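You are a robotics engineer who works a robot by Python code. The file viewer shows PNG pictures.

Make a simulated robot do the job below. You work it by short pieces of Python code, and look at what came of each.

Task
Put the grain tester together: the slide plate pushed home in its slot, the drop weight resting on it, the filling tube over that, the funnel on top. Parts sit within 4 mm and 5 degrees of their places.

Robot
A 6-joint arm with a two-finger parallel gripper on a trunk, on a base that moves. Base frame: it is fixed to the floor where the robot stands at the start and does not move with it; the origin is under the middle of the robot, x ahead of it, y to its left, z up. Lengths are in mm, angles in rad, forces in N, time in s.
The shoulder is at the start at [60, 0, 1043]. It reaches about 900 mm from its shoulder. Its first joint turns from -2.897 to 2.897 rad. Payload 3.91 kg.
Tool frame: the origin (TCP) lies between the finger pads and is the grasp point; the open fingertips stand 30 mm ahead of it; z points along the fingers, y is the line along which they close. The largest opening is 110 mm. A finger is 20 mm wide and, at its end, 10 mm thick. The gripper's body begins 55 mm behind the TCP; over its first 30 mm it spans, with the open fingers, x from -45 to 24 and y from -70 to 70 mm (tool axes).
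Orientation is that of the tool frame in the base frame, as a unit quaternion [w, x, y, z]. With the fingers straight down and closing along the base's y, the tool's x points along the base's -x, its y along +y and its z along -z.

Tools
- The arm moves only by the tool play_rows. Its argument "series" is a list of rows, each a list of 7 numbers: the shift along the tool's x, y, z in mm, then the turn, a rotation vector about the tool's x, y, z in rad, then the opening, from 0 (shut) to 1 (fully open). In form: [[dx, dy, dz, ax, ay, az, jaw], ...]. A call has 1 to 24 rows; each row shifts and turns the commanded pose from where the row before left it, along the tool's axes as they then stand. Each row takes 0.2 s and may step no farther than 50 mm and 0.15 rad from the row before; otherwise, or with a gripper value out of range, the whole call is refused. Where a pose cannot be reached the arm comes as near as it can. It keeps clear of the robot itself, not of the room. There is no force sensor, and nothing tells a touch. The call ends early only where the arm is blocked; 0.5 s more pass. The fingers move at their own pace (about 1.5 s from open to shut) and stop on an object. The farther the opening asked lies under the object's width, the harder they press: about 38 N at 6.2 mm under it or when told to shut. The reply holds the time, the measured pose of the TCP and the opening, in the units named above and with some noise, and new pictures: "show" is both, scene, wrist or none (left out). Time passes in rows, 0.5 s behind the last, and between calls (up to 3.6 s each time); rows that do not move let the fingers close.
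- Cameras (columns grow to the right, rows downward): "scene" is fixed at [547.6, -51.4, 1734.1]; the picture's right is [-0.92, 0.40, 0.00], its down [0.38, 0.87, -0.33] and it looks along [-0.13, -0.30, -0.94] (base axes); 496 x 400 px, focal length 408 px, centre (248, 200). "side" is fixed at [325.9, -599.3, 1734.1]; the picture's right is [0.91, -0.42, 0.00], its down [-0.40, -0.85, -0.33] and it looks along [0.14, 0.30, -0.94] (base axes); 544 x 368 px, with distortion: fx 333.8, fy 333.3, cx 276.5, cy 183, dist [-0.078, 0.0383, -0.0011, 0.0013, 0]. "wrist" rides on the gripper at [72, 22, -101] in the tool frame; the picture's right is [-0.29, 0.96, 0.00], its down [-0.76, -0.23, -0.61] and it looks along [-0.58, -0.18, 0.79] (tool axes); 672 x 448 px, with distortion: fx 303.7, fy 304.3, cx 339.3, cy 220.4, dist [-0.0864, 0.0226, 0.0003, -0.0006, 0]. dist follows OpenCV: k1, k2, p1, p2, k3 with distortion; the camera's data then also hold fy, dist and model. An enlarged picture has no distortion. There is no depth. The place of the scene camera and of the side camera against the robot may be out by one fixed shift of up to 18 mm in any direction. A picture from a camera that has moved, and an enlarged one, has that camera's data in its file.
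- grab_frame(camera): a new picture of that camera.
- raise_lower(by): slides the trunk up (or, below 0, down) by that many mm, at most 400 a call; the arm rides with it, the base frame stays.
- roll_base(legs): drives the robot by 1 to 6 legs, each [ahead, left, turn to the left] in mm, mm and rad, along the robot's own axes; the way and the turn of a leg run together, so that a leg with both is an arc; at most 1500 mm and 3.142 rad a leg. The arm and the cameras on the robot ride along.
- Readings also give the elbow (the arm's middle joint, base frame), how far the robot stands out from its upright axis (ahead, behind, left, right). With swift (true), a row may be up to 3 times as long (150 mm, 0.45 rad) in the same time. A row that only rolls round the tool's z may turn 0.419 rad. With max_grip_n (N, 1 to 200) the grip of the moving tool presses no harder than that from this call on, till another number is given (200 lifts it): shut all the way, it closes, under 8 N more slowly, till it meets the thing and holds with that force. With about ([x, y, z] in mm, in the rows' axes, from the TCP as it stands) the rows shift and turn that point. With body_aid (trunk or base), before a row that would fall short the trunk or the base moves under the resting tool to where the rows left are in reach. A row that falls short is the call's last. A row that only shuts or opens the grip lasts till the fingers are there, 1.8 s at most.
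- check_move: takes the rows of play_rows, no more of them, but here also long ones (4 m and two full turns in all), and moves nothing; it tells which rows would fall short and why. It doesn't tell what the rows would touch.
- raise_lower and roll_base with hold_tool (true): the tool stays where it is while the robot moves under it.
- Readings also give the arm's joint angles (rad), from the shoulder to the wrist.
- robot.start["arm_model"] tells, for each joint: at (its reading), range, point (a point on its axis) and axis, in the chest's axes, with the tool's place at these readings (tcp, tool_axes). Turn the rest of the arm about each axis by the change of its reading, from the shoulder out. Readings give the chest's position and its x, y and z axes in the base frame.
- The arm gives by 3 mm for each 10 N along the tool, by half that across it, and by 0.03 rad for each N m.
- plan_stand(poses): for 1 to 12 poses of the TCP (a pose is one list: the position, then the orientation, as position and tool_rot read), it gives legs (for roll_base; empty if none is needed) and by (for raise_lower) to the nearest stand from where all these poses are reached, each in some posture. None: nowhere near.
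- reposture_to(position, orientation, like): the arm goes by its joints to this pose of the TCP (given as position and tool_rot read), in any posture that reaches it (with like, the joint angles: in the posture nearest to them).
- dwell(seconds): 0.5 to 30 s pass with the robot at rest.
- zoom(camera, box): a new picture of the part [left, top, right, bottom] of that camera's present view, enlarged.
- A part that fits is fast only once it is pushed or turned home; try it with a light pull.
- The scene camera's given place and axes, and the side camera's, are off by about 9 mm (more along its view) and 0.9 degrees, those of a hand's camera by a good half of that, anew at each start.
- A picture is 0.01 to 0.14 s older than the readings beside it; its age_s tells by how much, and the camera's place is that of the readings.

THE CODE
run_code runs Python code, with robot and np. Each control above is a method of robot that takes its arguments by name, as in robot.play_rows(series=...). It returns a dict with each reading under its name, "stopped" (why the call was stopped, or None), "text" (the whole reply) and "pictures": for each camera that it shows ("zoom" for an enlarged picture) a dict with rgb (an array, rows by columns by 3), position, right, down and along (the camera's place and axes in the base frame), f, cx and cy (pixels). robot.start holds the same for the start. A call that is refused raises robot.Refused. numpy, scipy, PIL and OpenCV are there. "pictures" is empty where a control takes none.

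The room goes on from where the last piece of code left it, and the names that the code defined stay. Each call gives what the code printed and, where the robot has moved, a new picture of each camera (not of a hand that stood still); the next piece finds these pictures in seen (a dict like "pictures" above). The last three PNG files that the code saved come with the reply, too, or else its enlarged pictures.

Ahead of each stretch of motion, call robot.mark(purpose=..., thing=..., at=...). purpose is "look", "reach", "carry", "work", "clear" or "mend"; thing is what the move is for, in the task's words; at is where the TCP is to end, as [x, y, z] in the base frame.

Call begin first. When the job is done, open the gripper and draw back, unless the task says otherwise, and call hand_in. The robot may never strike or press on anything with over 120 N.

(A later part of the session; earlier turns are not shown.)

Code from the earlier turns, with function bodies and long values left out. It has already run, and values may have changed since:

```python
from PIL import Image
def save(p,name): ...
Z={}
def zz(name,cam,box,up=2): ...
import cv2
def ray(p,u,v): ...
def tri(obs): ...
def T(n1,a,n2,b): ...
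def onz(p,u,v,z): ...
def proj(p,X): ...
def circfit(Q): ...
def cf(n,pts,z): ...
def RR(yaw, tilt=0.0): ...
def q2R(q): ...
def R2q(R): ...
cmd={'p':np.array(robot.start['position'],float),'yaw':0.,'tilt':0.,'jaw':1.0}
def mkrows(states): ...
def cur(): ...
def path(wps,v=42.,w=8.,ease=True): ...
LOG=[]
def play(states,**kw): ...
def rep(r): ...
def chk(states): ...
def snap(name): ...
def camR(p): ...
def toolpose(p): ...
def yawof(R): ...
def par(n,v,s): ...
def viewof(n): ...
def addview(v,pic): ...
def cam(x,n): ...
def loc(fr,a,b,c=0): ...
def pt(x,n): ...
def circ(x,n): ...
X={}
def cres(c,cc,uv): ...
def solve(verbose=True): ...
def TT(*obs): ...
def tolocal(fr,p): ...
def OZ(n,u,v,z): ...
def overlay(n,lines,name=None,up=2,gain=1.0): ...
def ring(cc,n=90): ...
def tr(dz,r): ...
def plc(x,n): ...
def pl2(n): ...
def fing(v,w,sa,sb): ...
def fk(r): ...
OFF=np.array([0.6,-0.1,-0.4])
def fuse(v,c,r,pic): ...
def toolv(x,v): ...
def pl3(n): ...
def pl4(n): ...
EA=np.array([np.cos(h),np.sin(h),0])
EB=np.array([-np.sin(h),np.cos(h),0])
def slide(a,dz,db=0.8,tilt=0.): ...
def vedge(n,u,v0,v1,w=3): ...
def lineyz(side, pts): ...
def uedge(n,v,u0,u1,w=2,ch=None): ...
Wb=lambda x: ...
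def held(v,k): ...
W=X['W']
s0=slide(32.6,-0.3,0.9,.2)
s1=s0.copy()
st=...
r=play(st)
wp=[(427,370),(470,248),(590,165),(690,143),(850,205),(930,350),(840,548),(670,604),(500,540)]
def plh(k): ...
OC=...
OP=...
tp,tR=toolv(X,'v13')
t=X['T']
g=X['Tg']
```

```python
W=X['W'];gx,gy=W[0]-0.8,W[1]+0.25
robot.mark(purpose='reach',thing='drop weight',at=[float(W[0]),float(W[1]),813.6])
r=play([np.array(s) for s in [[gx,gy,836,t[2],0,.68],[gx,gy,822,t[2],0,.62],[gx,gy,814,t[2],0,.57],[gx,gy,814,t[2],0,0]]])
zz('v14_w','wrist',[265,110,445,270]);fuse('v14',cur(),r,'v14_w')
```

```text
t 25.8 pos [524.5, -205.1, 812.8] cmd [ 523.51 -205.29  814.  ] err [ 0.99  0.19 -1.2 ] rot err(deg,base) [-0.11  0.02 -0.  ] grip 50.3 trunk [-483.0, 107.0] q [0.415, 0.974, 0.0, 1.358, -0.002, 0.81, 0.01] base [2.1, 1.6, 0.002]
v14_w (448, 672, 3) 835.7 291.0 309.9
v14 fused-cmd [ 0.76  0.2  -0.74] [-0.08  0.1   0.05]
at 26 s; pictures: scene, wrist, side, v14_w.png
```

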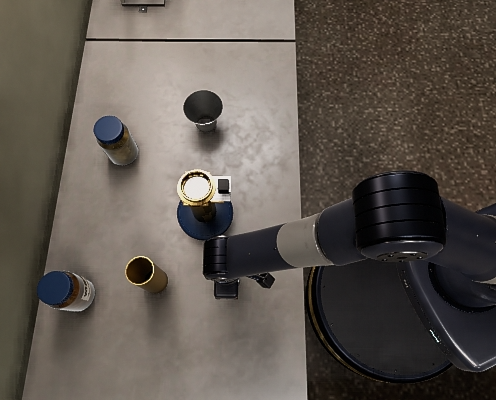

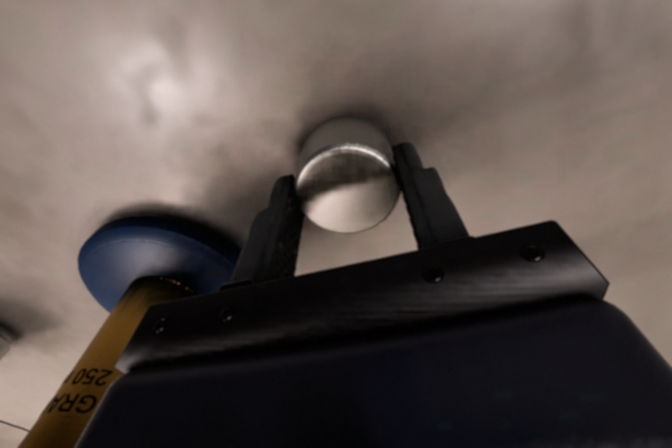

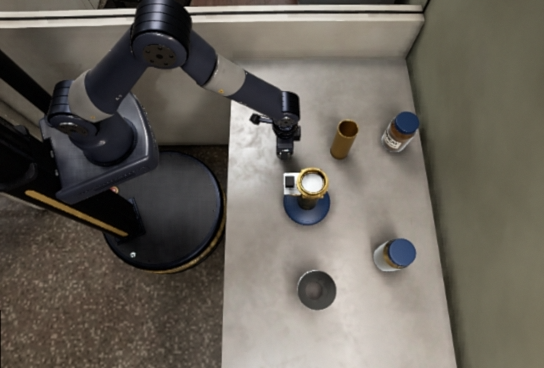

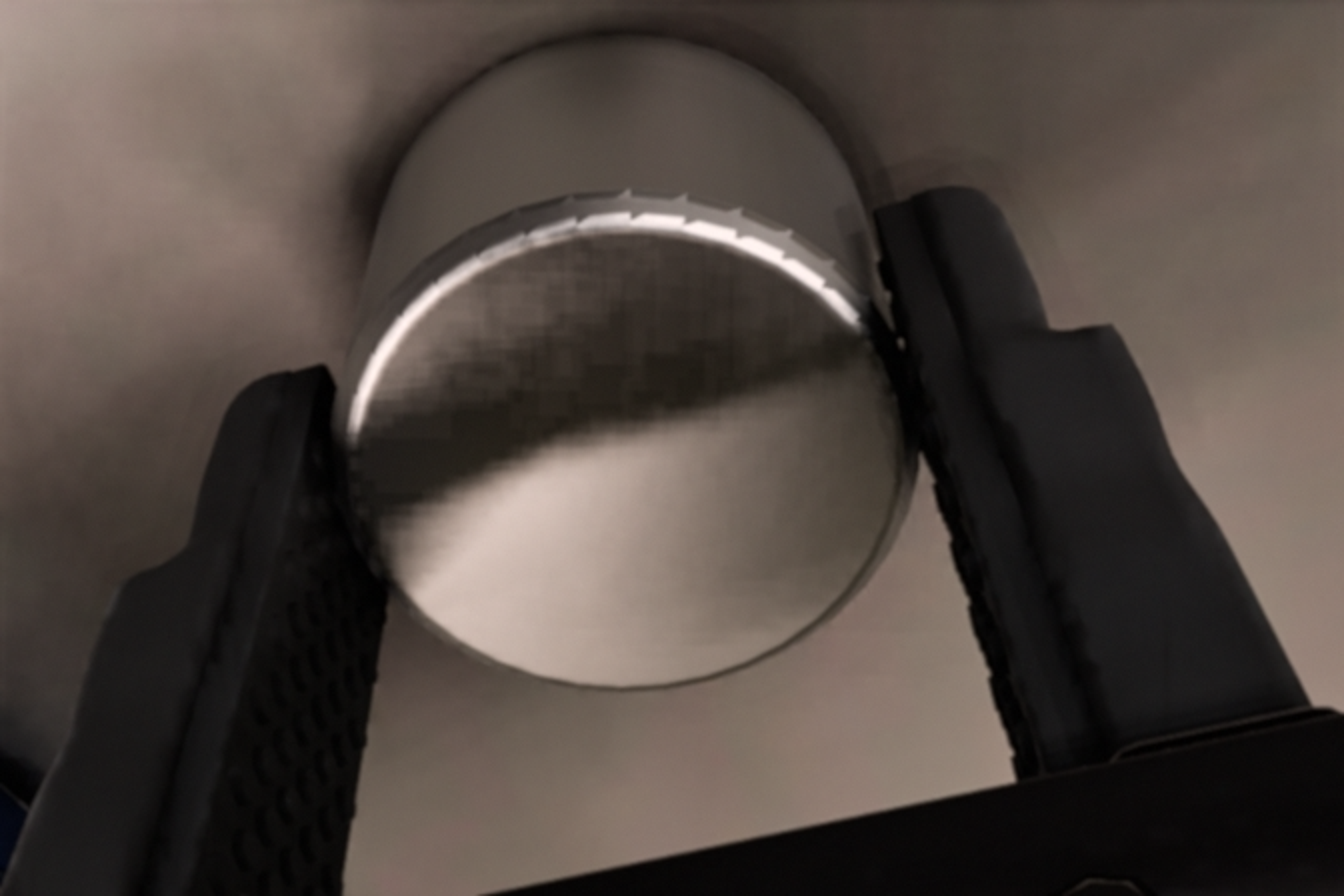

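```python
t=X['T'];tgt=[t[0]-0.8,t[1]+0.1,t[3]+29+53.9+1.5]
robot.mark(purpose='carry',thing='drop weight',at=[float(t[0]),float(t[1]),float(t[3]+1.6+53.9)])
st=path([[523.5,-208,870,t[2],0,0],[521,-255,1000,t[2],0,0],[517,-335,1036,t[2],0,0],[*tgt,t[2],0,0]],v=38)
for s in st: print(tolocal(t,s[:3]-[0,0,53.9]))
r=play(st)
zz('v15_w','wrist',[255,75,445,250]);fuse('v15',cur(),r,'v15_w')
zz('sc_15','scene',[160,155,243,222])
```

```text
[ -65.68  164.01 -155.04]
[ -64.72  161.88 -117.67]
[-62.55 156.48 -80.72]
[-58.77 146.77 -44.78]
[-53.34 132.72 -10.54]
[-45.05 111.44  18.82]
[-33.34  81.61  37.98]
[-20.16  48.22  48.03]
[-6.79 14.73 39.97]
[-0.77 -0.24 30.5 ]
t 28.8 pos [517.7, -381.3, 1017.8] cmd [ 514.93 -382.07 1018.25] err [ 2.77  0.77 -0.45] rot err(deg,base) [-0.11  0.02 -0.  ] grip 50.3 trunk [-483.0, 107.0] q [0.695, 0.89, 0.0, 0.801, -0.002, 1.449, -0.271] base [2.1, 1.6, 0.002]
v15_w (448, 672, 3) 758.2 307.7 373.3
v15 fused-cmd [1.74 0.24 0.15] [-0.14  0.01  0.03]
sc_15 (400, 496, 3) 2435.0 525.6 268.7
at 29 s; pictures: scene, wrist, side, v15_w.png, sc_15.png
```

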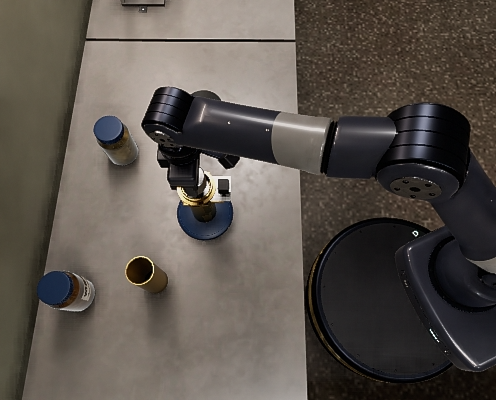

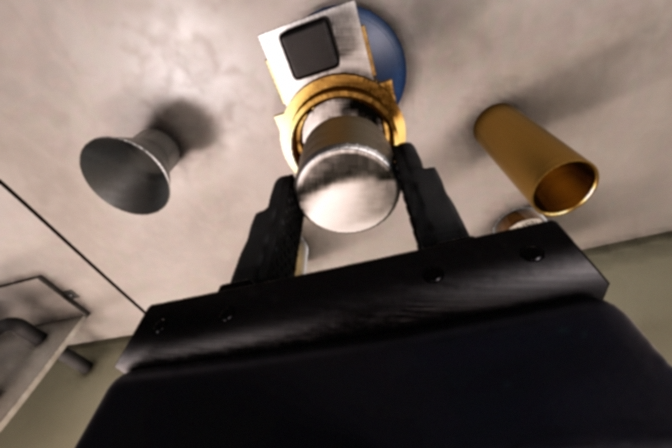

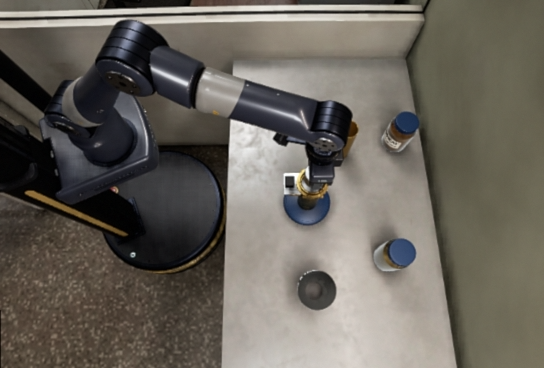

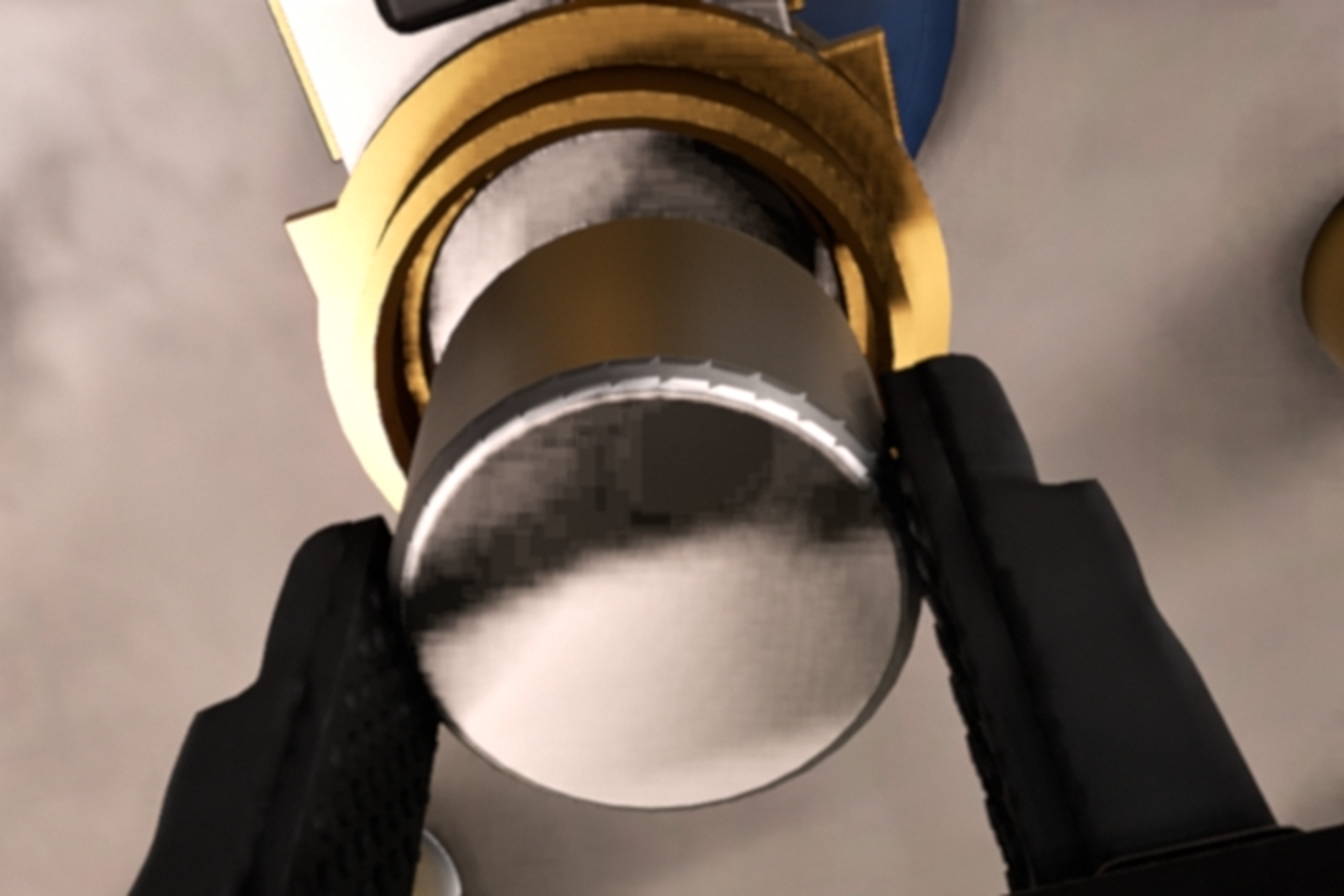

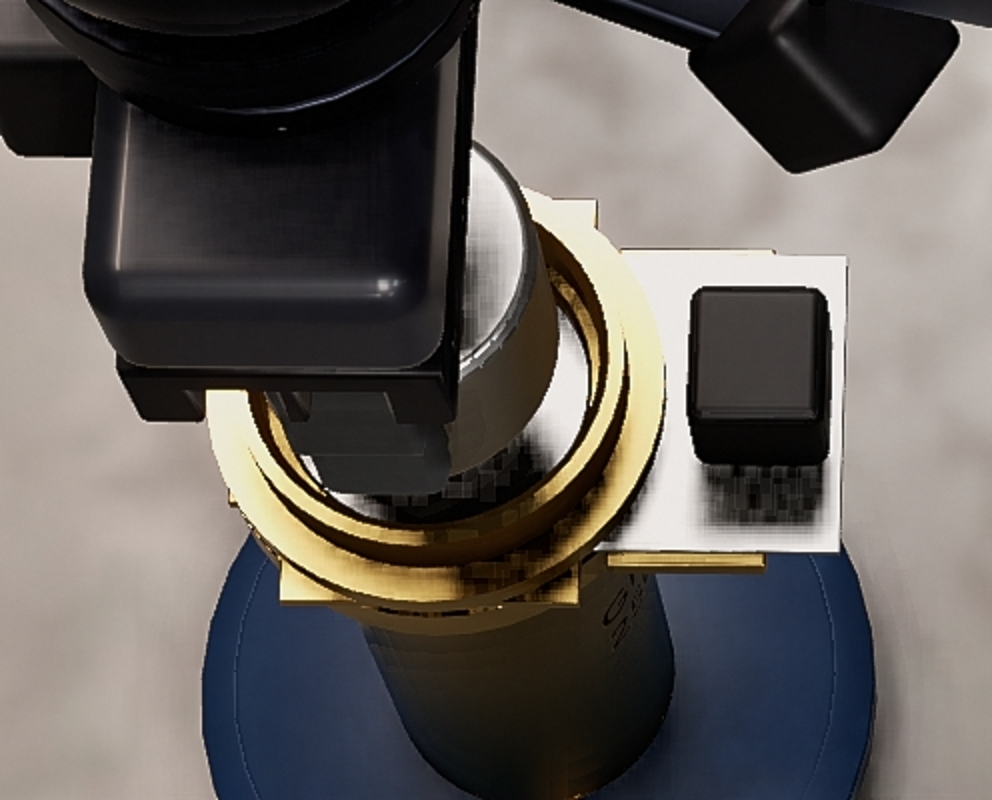

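```python
zz('v15_u','wrist',[465,95,615,225]);zz('v15_f','wrist',[70,110,200,225]);zz('v15_t','wrist',[250,0,420,125])
def autocirc(n,cc,a0,a1,N=24,k=5,sign=0,ch=None,thr=4):
    # edge points near the projected circle, between headings a0..a1 (deg); sign +1: brighter outward
    from scipy.ndimage import map_coordinates,gaussian_filter
    g=Z[n]['rgb'].astype(float);g=gaussian_filter(g.mean(2) if ch is None else g@np.array(ch),0.7);c=cam(X,n);out=[]
    for th in np.radians(np.linspace(a0,a1,N)):
        f=lambda a,r:proj(c,[cc[0]+r*np.cos(a),cc[1]+r*np.sin(a),cc[2]])[0]
        q=f(th,cc[3]);tg=f(th+.01,cc[3])-f(th-.01,cc[3]);tg/=np.linalg.norm(tg);nn=np.array([tg[1],-tg[0]])
        if nn@(f(th,cc[3]+1)-q)<0:nn=-nn
        if not(k+3<q[0]<g.shape[1]-k-3 and k+3<q[1]<g.shape[0]-k-3):continue
        s=np.arange(-k,k+.01,.25)
        pr=np.mean([map_coordinates(g,[(q[1]+nn[1]*s+tg[1]*j)-.5,(q[0]+nn[0]*s+tg[0]*j)-.5],order=3) for j in(-2,0,2)],0)
        d=np.gradient(pr,s);d=np.abs(d) if sign==0 else d*sign;i=d.argmax()
        if d[i]<thr or i in(0,len(s)-1):continue
        out.append(tuple((q+nn*s[i])*2))
    return out
def showpts(n,sets,gain=.7):
    im=(255*(Z[n]['rgb']/255.)**gain).astype(np.uint8);im=cv2.resize(im,None,fx=2,fy=2,interpolation=cv2.INTER_CUBIC)
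    for S,col in zip(sets,[(255,0,0),(0,255,0),(0,200,255),(255,0,255),(255,255,0)]):
        for u,v in S:cv2.circle(im,(int(round(u)),int(round(v))),2,col,-1)
    Image.fromarray(im).save(n+'_p.png')
```

```text
v15_u (448, 672, 3) 974.3 -345.3 432.4
v15_f (448, 672, 3) 1108.4 1119.7 430.3
v15_t (448, 672, 3) 1007.2 350.5 766.3
at 29 s; pictures: v15_u.png, v15_f.png, v15_t.png
```

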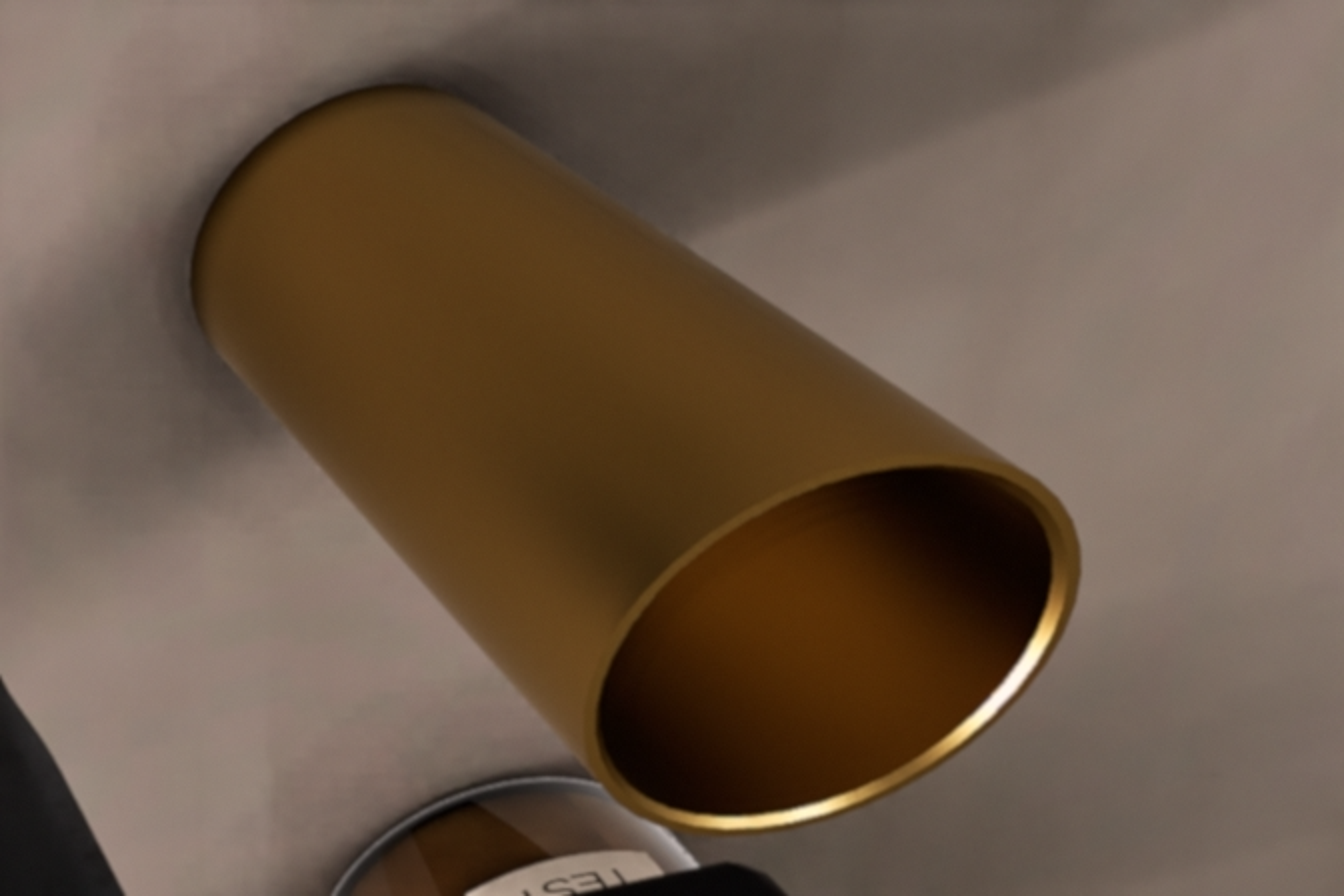

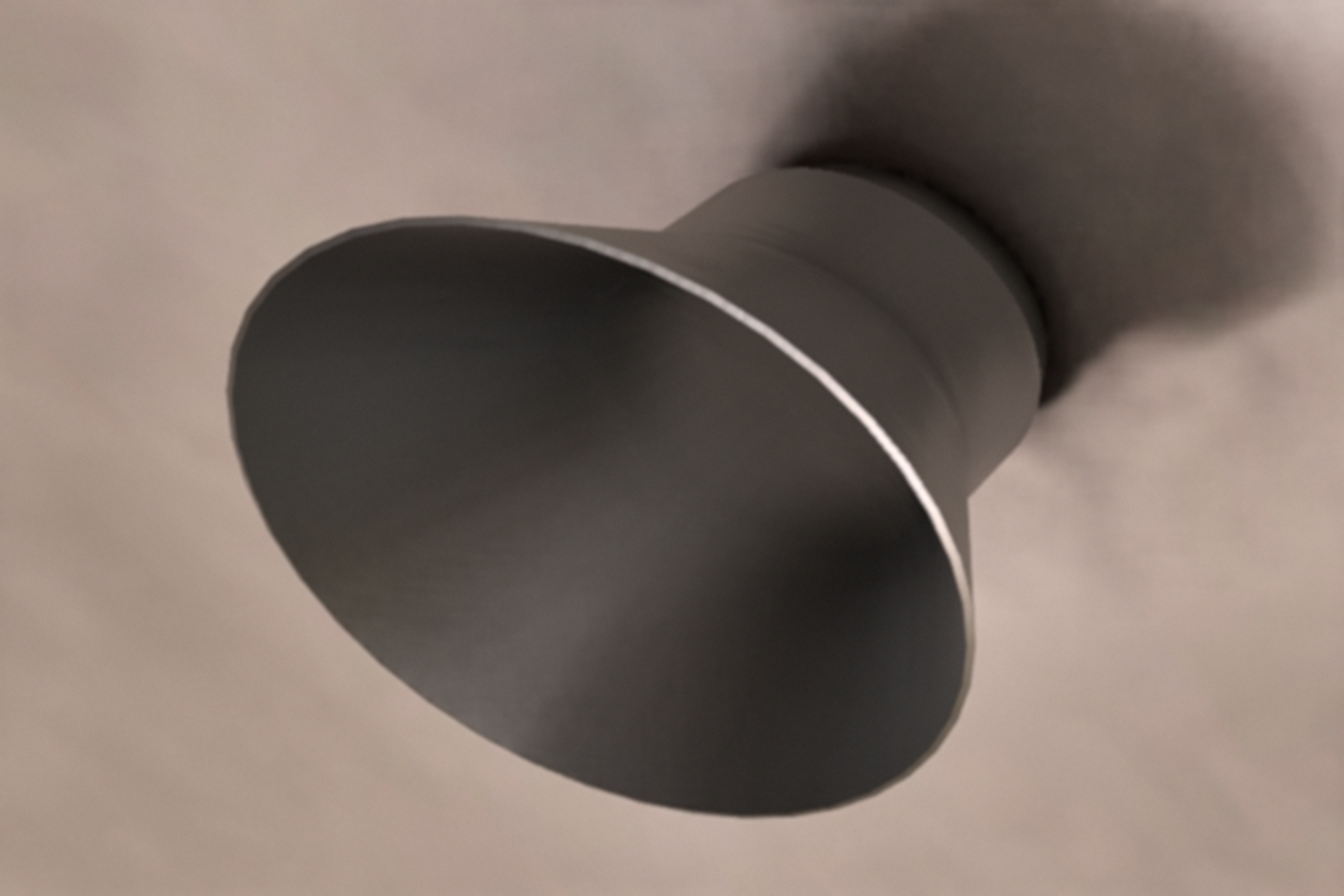

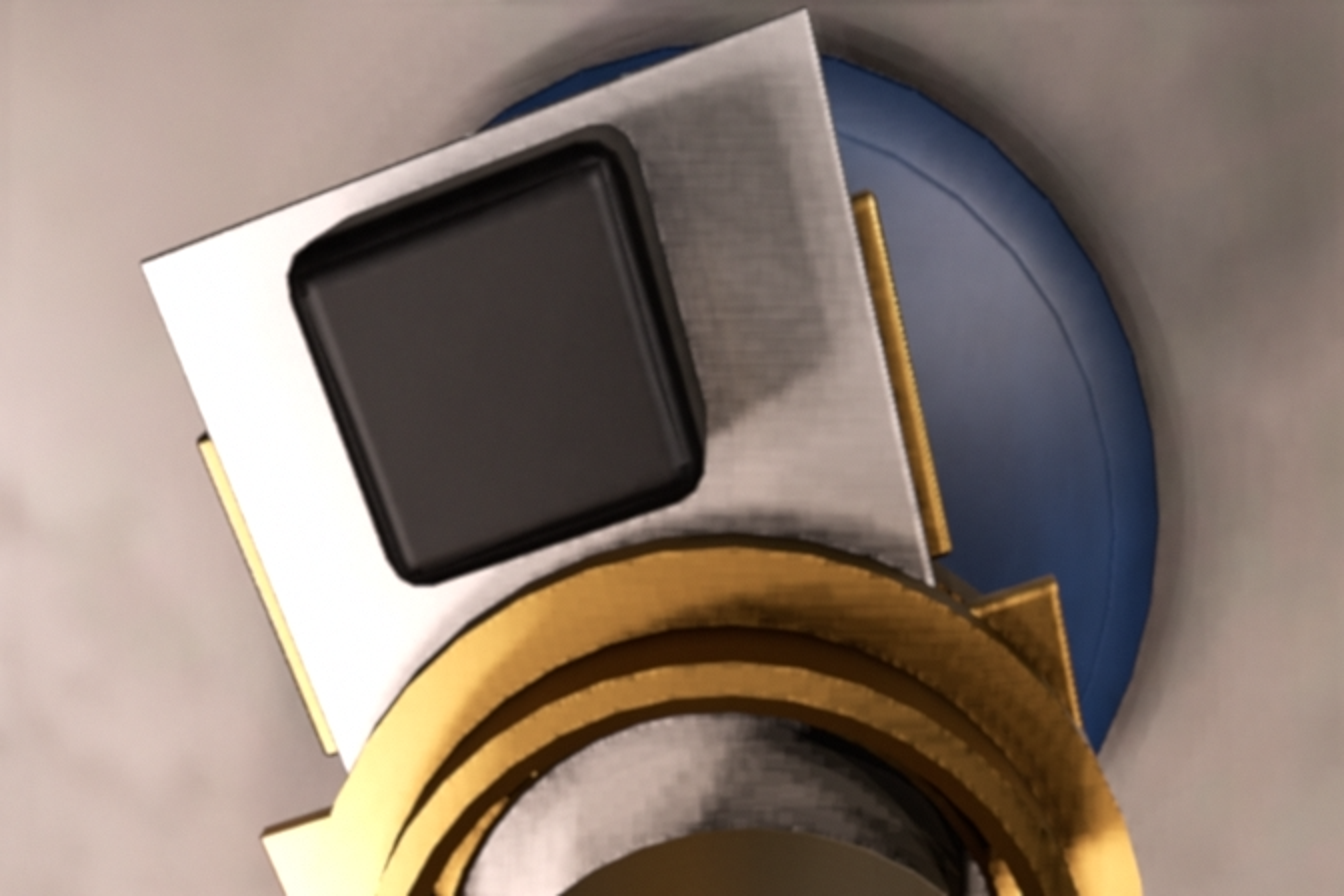

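```python
g=X['Tg'];t=X['T']
a=autocirc('v15_w',circ(X,'col_i'),t[2]+85,t[2]+250,26,5,1);b=autocirc('v15_w',circ(X,'col_o'),t[2]+140,t[2]+215,14,4,-1)
tp,tR=toolv(X,'v15');wc=tp+tR@np.array([0,0,14.4]);wb=tp+tR@np.array([0,0,52.9])
c=autocirc('v15_w',np.r_[wc,24.08],t[2]-65,t[2]+65,20,6,-1)+autocirc('v15_w',np.r_[wc,24.08],t[2]+115,t[2]+245,20,5,-1)
d=autocirc('v15_w',np.r_[wb,25.2],t[2]+115,t[2]+215,16,7,1)
showpts('v15_w',[a,b,c,d])
```

```text
at 29 s; pictures: v15_w_p.png
```

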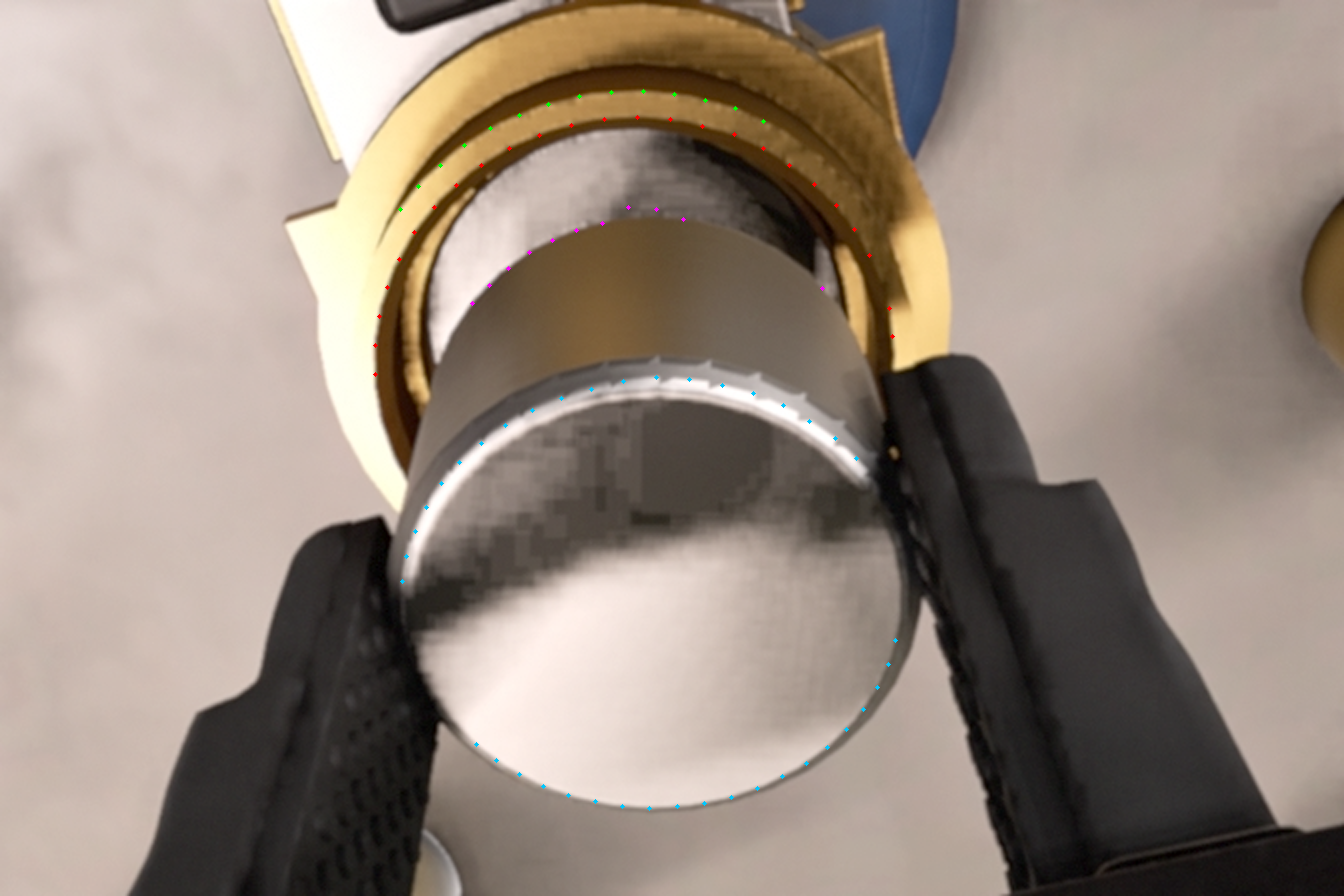

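```python
d2=[p for p in d if not(615<p[0]<670)]+[(650,218),(750,238)]
par('WH',[t[0],t[1],1004],10);par('WHb',[0,0],.6)
WHt=lambda x:np.r_[x['WH'],x['W'][3]]
WHb=lambda x:np.r_[x['WH'][:2]+x['WHb'],x['WH'][2]-(x['W'][2]-x['TZ'][0]-1.0),x['Wr'][0]]
OC+=[('v15_w','col_i',a,2.5),('v15_w','col_o',b,2.5),('v15_w',WHt,c,2.5),('v15_w',WHb,d2,2.5),('sc_15',WHb,[(558,345),(545,400),(505,446),(465,471)],2),
('v15_u','U',[(1081,560),(1000,715),(860,805),(740,833),(620,799),(700,538),(920,453)],3),
('v15_f','F',[(227,390),(290,262),(440,215),(700,285),(900,450),(975,640),(900,782),(765,818),(550,769),(330,611)],3)]
OP+=[('v15_t',plh('b1'),(806,9),2.5),('v15_t',plh('b2'),(141,264),2.5),('v15_t','c1',(261,838),2.5),('v15_t','c2',(1058,583),2.5),('v15_t','ledge1',(197,444),2.5),('v15_t','ledge2',(876,194),2.5)]
solve(False)
for k in['T','Tg','Wr','U','F','wrist','p_v15','WH','WHb']:print(k,X[k])
t=X['T'];print('top',tolocal(t,X['WH']),'bottom',tolocal(t,WHb(X)[:3]))
tp,tR=toolv(X,'v15');print('in tool',tR.T@(X['WH']-tp),'tcp-cmd',tp-cmd['p'])
```

```text
cost 73.3935475772911 640
T [ 515.68 -382.32  -24.37  933.78]
Tg [57.64 29.7  25.87 37.87  2.85 33.94 31.25 21.06 39.81  8.84]
Wr [25.27]
U [ 685.8  -274.03  908.77   28.88]
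F [ 419.37 -617.87  843.99   49.76]
wrist [ 4.12 -1.24 -6.83  0.01 -0.    0.01]
p_v15 [ 0.34  0.51  0.02  0.   -0.    0.  ]
WH [ 517.72 -381.7  1003.43]
WHb [ 0.16 -0.07]
top [ 1.6   1.41 69.65] bottom [ 1.77  1.41 31.34]
in tool [-0.78 -0.02 15.  ] tcp-cmd [2.08 0.75 0.17]
at 29 s; pictures: none, as the robot has not moved
```

```python
p=cmd['p']+np.array([-1.7,-0.4,0])
r=play([np.r_[p[:2],p[2]-7,t[2],0,0],np.r_[p[:2],p[2]-14,t[2],0,0],np.r_[p[:2],p[2]-18.5,t[2],0,0]])
zz('v16_t','wrist',[245,10,445,190]);fuse('v16',cur(),r,'v16_t')
zz('sc_16','scene',[160,155,243,222])
```

```text
t 29.7 pos [515.2, -381.3, 999.6] cmd [ 513.23 -382.47  999.75] err [ 1.97  1.17 -0.15] rot err(deg,base) [-0.11  0.02  0.02] grip 50.3 trunk [-483.0, 107.0] q [0.698, 0.899, 0.0, 0.843, -0.002, 1.398, -0.274] base [2.1, 1.6, 0.002]
v16_t (448, 672, 3) 715.1 321.2 519.5
v16 fused-cmd [1.36 0.35 0.01] [-0.1   0.02  0.06]
sc_16 (400, 496, 3) 2435.0 525.6 268.7
at 30 s; pictures: scene, wrist, side, v16_t.png, sc_16.png
```

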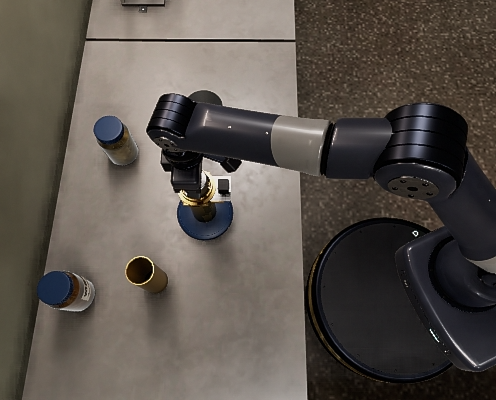

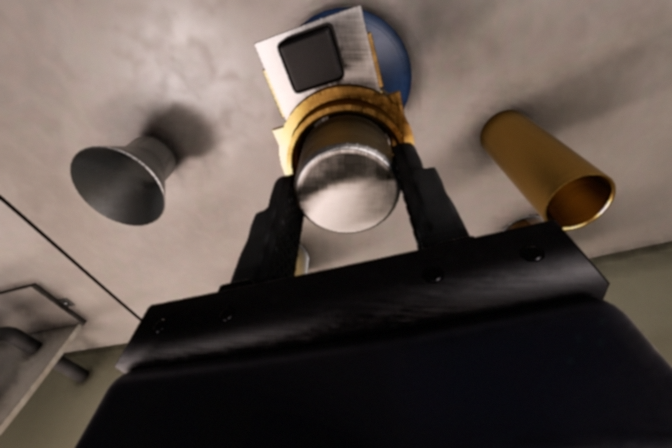

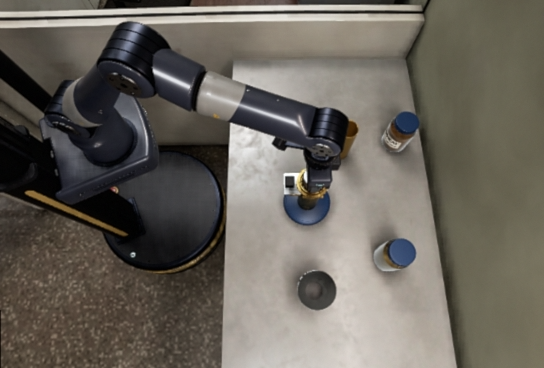

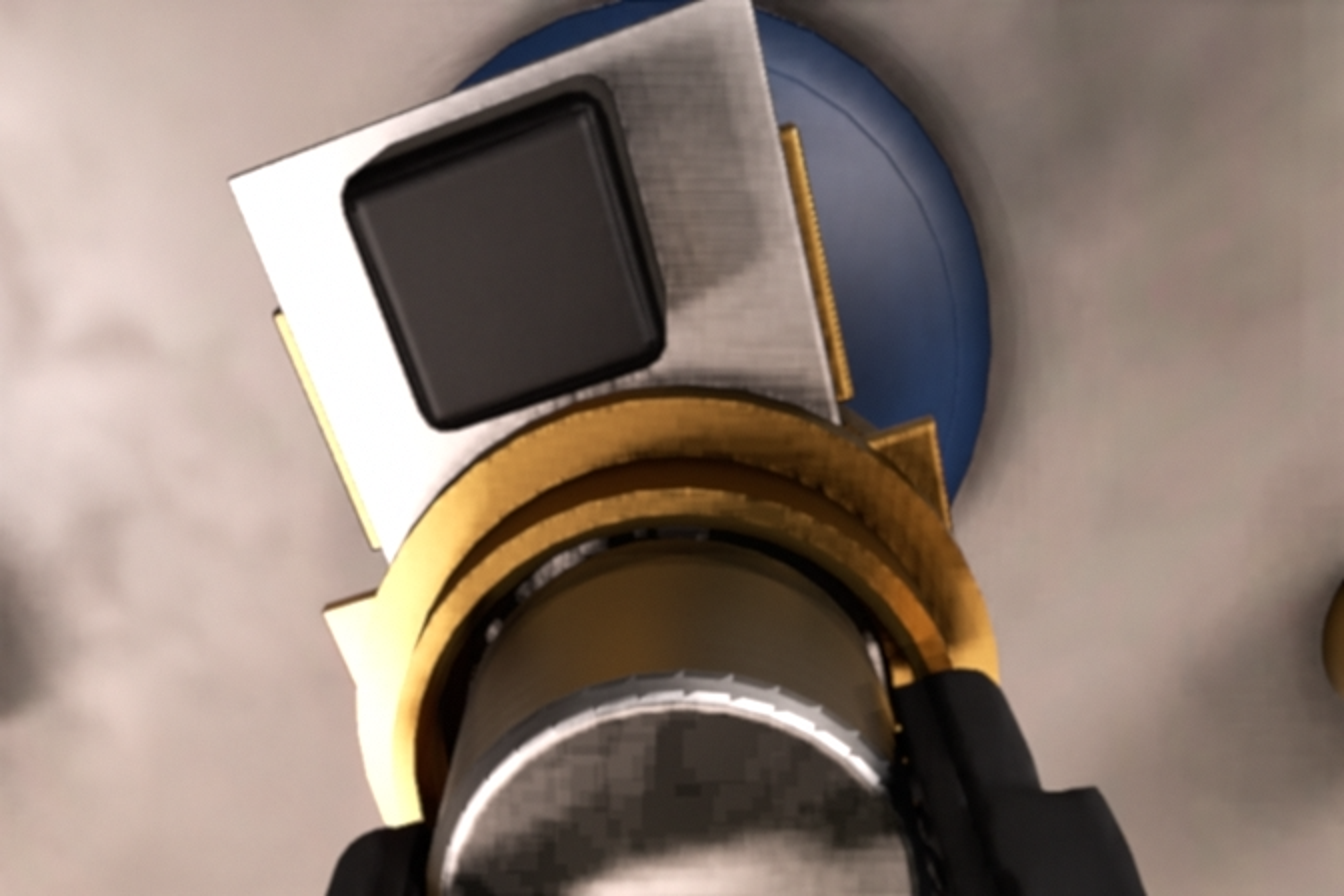

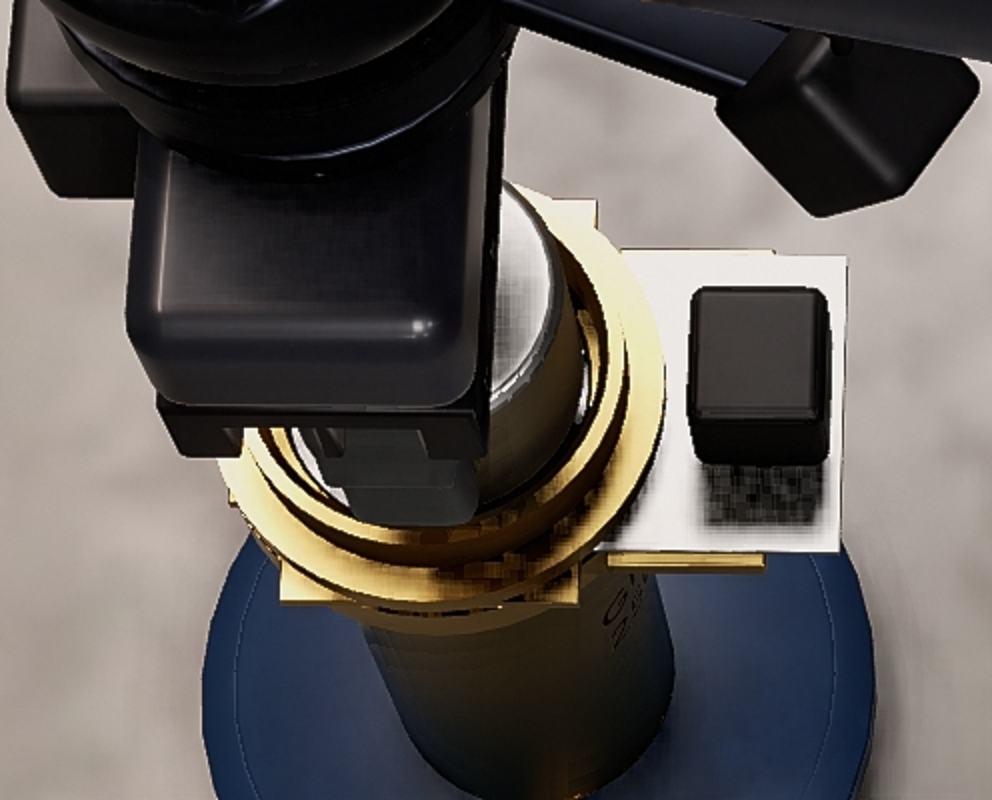

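```python
OP+=[('v16_t',plh('b2'),(228,180),2),('v16_t','c1',(323,611),2),('v16_t','c2',(934,420),2),('v16_t','ledge1',(273,317),2),('v16_t','ledge2',(797,126),2)]
a=autocirc('v16_t',circ(X,'col_o'),t[2]+140,t[2]+215,14,4,-1);b=autocirc('v16_t',circ(X,'disc'),t[2]+185,t[2]+215,6,4,1)
OC+=[('v16_t','col_o',a,2.5)]
solve(False);t=X['T']
tp,tR=toolv(X,'v15');wl=tR.T@(WHb(X)[:3]-tp);tp,tR=toolv(X,'v16');wbot=tp+tR@wl
print('bottom',tolocal(t,wbot),'tcp-cmd',tp-cmd['p'],X['p_v16'])
overlay('v16_t',[(ring(np.r_[wbot,25.27]),(255,0,0)),(ring(circ(X,'col_i')),(0,255,0))],gain=.5)
overlay('sc_16',[(ring(np.r_[wbot,25.27]),(255,0,0))],gain=.5)
```

```text
cost 75.74324175231573 670
bottom [-0.6  -0.14 12.69] tcp-cmd [ 1.08  0.64 -0.02] [-0.28  0.28 -0.03  0.    0.   -0.  ]
at 30 s; pictures: v16_t_o.png, sc_16_o.png
```

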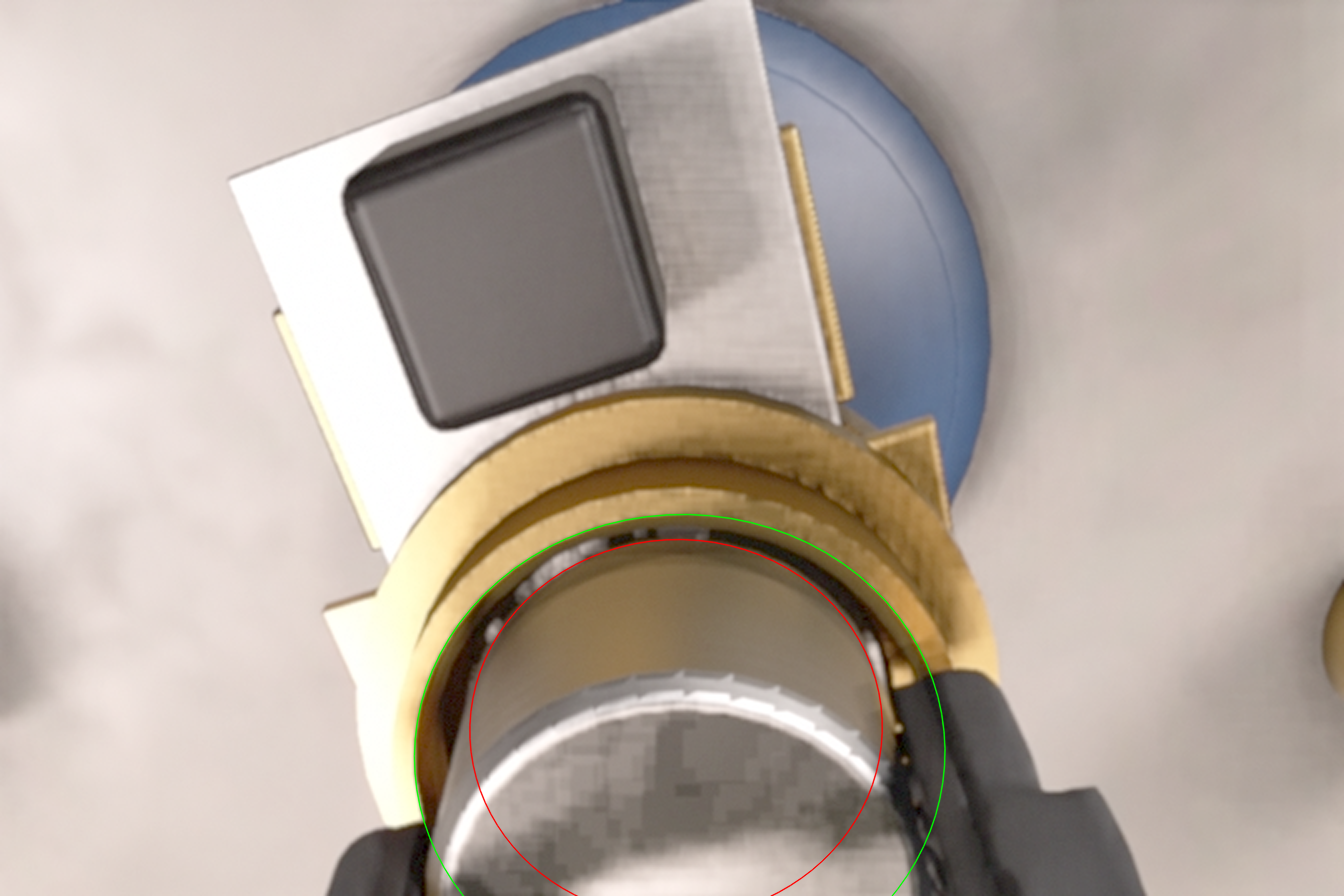

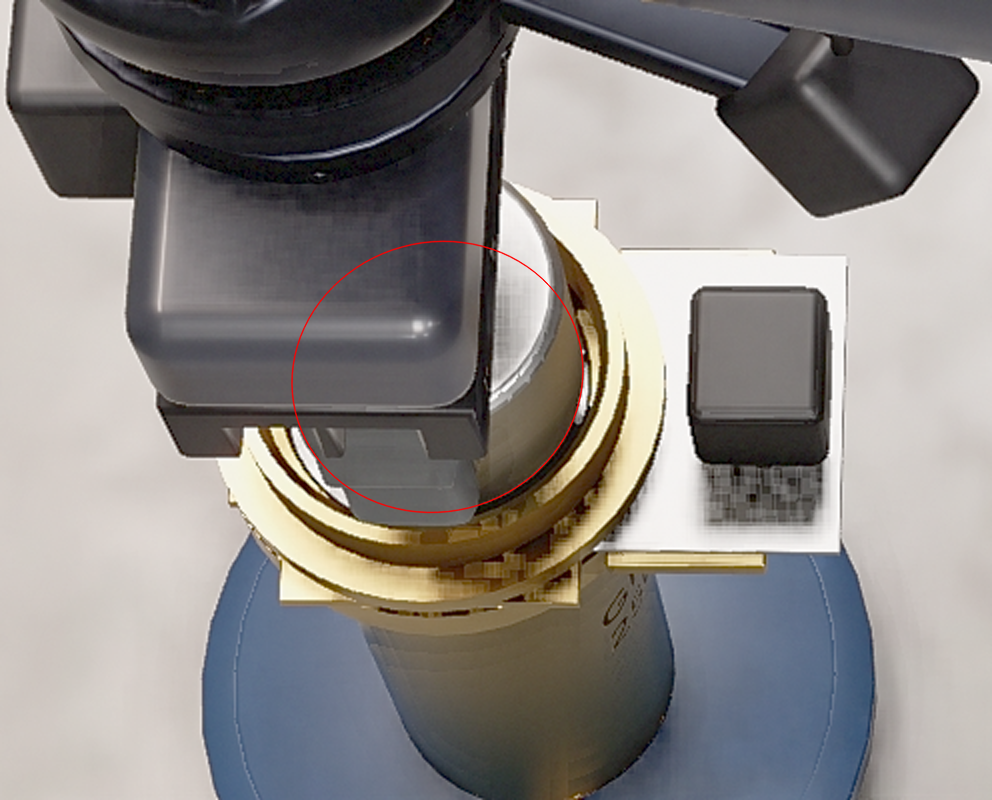

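```python
p=cmd['p']+EA*0.55+EB*0.15
r=play([np.r_[p[:2],p[2]-2,t[2],0,0],np.r_[p[:2],p[2]-5,t[2],0,0],np.r_[p[:2],p[2]-8.5,t[2],0,0],np.r_[p[:2],p[2]-10.5,t[2],0,0]])
zz('v17_t','wrist',[240,5,450,245]);fuse('v17',cur(),r,'v17_t')
tp,tR=toolv(X,'v17');print('bottom by readings',tolocal(t,tp+tR@wl)-[0,0,1])
overlay('v17_t',[(ring(np.r_[t[0],t[1],t[3]+1.6+39.5,24.08]),(255,0,0)),(ring(circ(X,'col_i')),(0,255,0))],gain=.6)
```

```text
t 30.8 pos [515.7, -382.7, 988.8] cmd [ 513.79 -382.56  989.25] err [ 1.91 -0.14 -0.45] rot err(deg,base) [-0.11  0.02 -0.  ] grip 50.3 trunk [-483.0, 107.0] q [0.698, 0.911, 0.0, 0.852, -0.002, 1.377, -0.274] base [2.1, 1.6, 0.002]
v17_t (448, 672, 3) 541.4 324.7 403.6
v17 fused-cmd [1.67 0.13 0.17] [-0.09  0.05  0.06]
bottom by readings [ 0.67 -0.21  1.39]
at 31 s; pictures: scene, wrist, side, v17_t.png, v17_t_o.png
```

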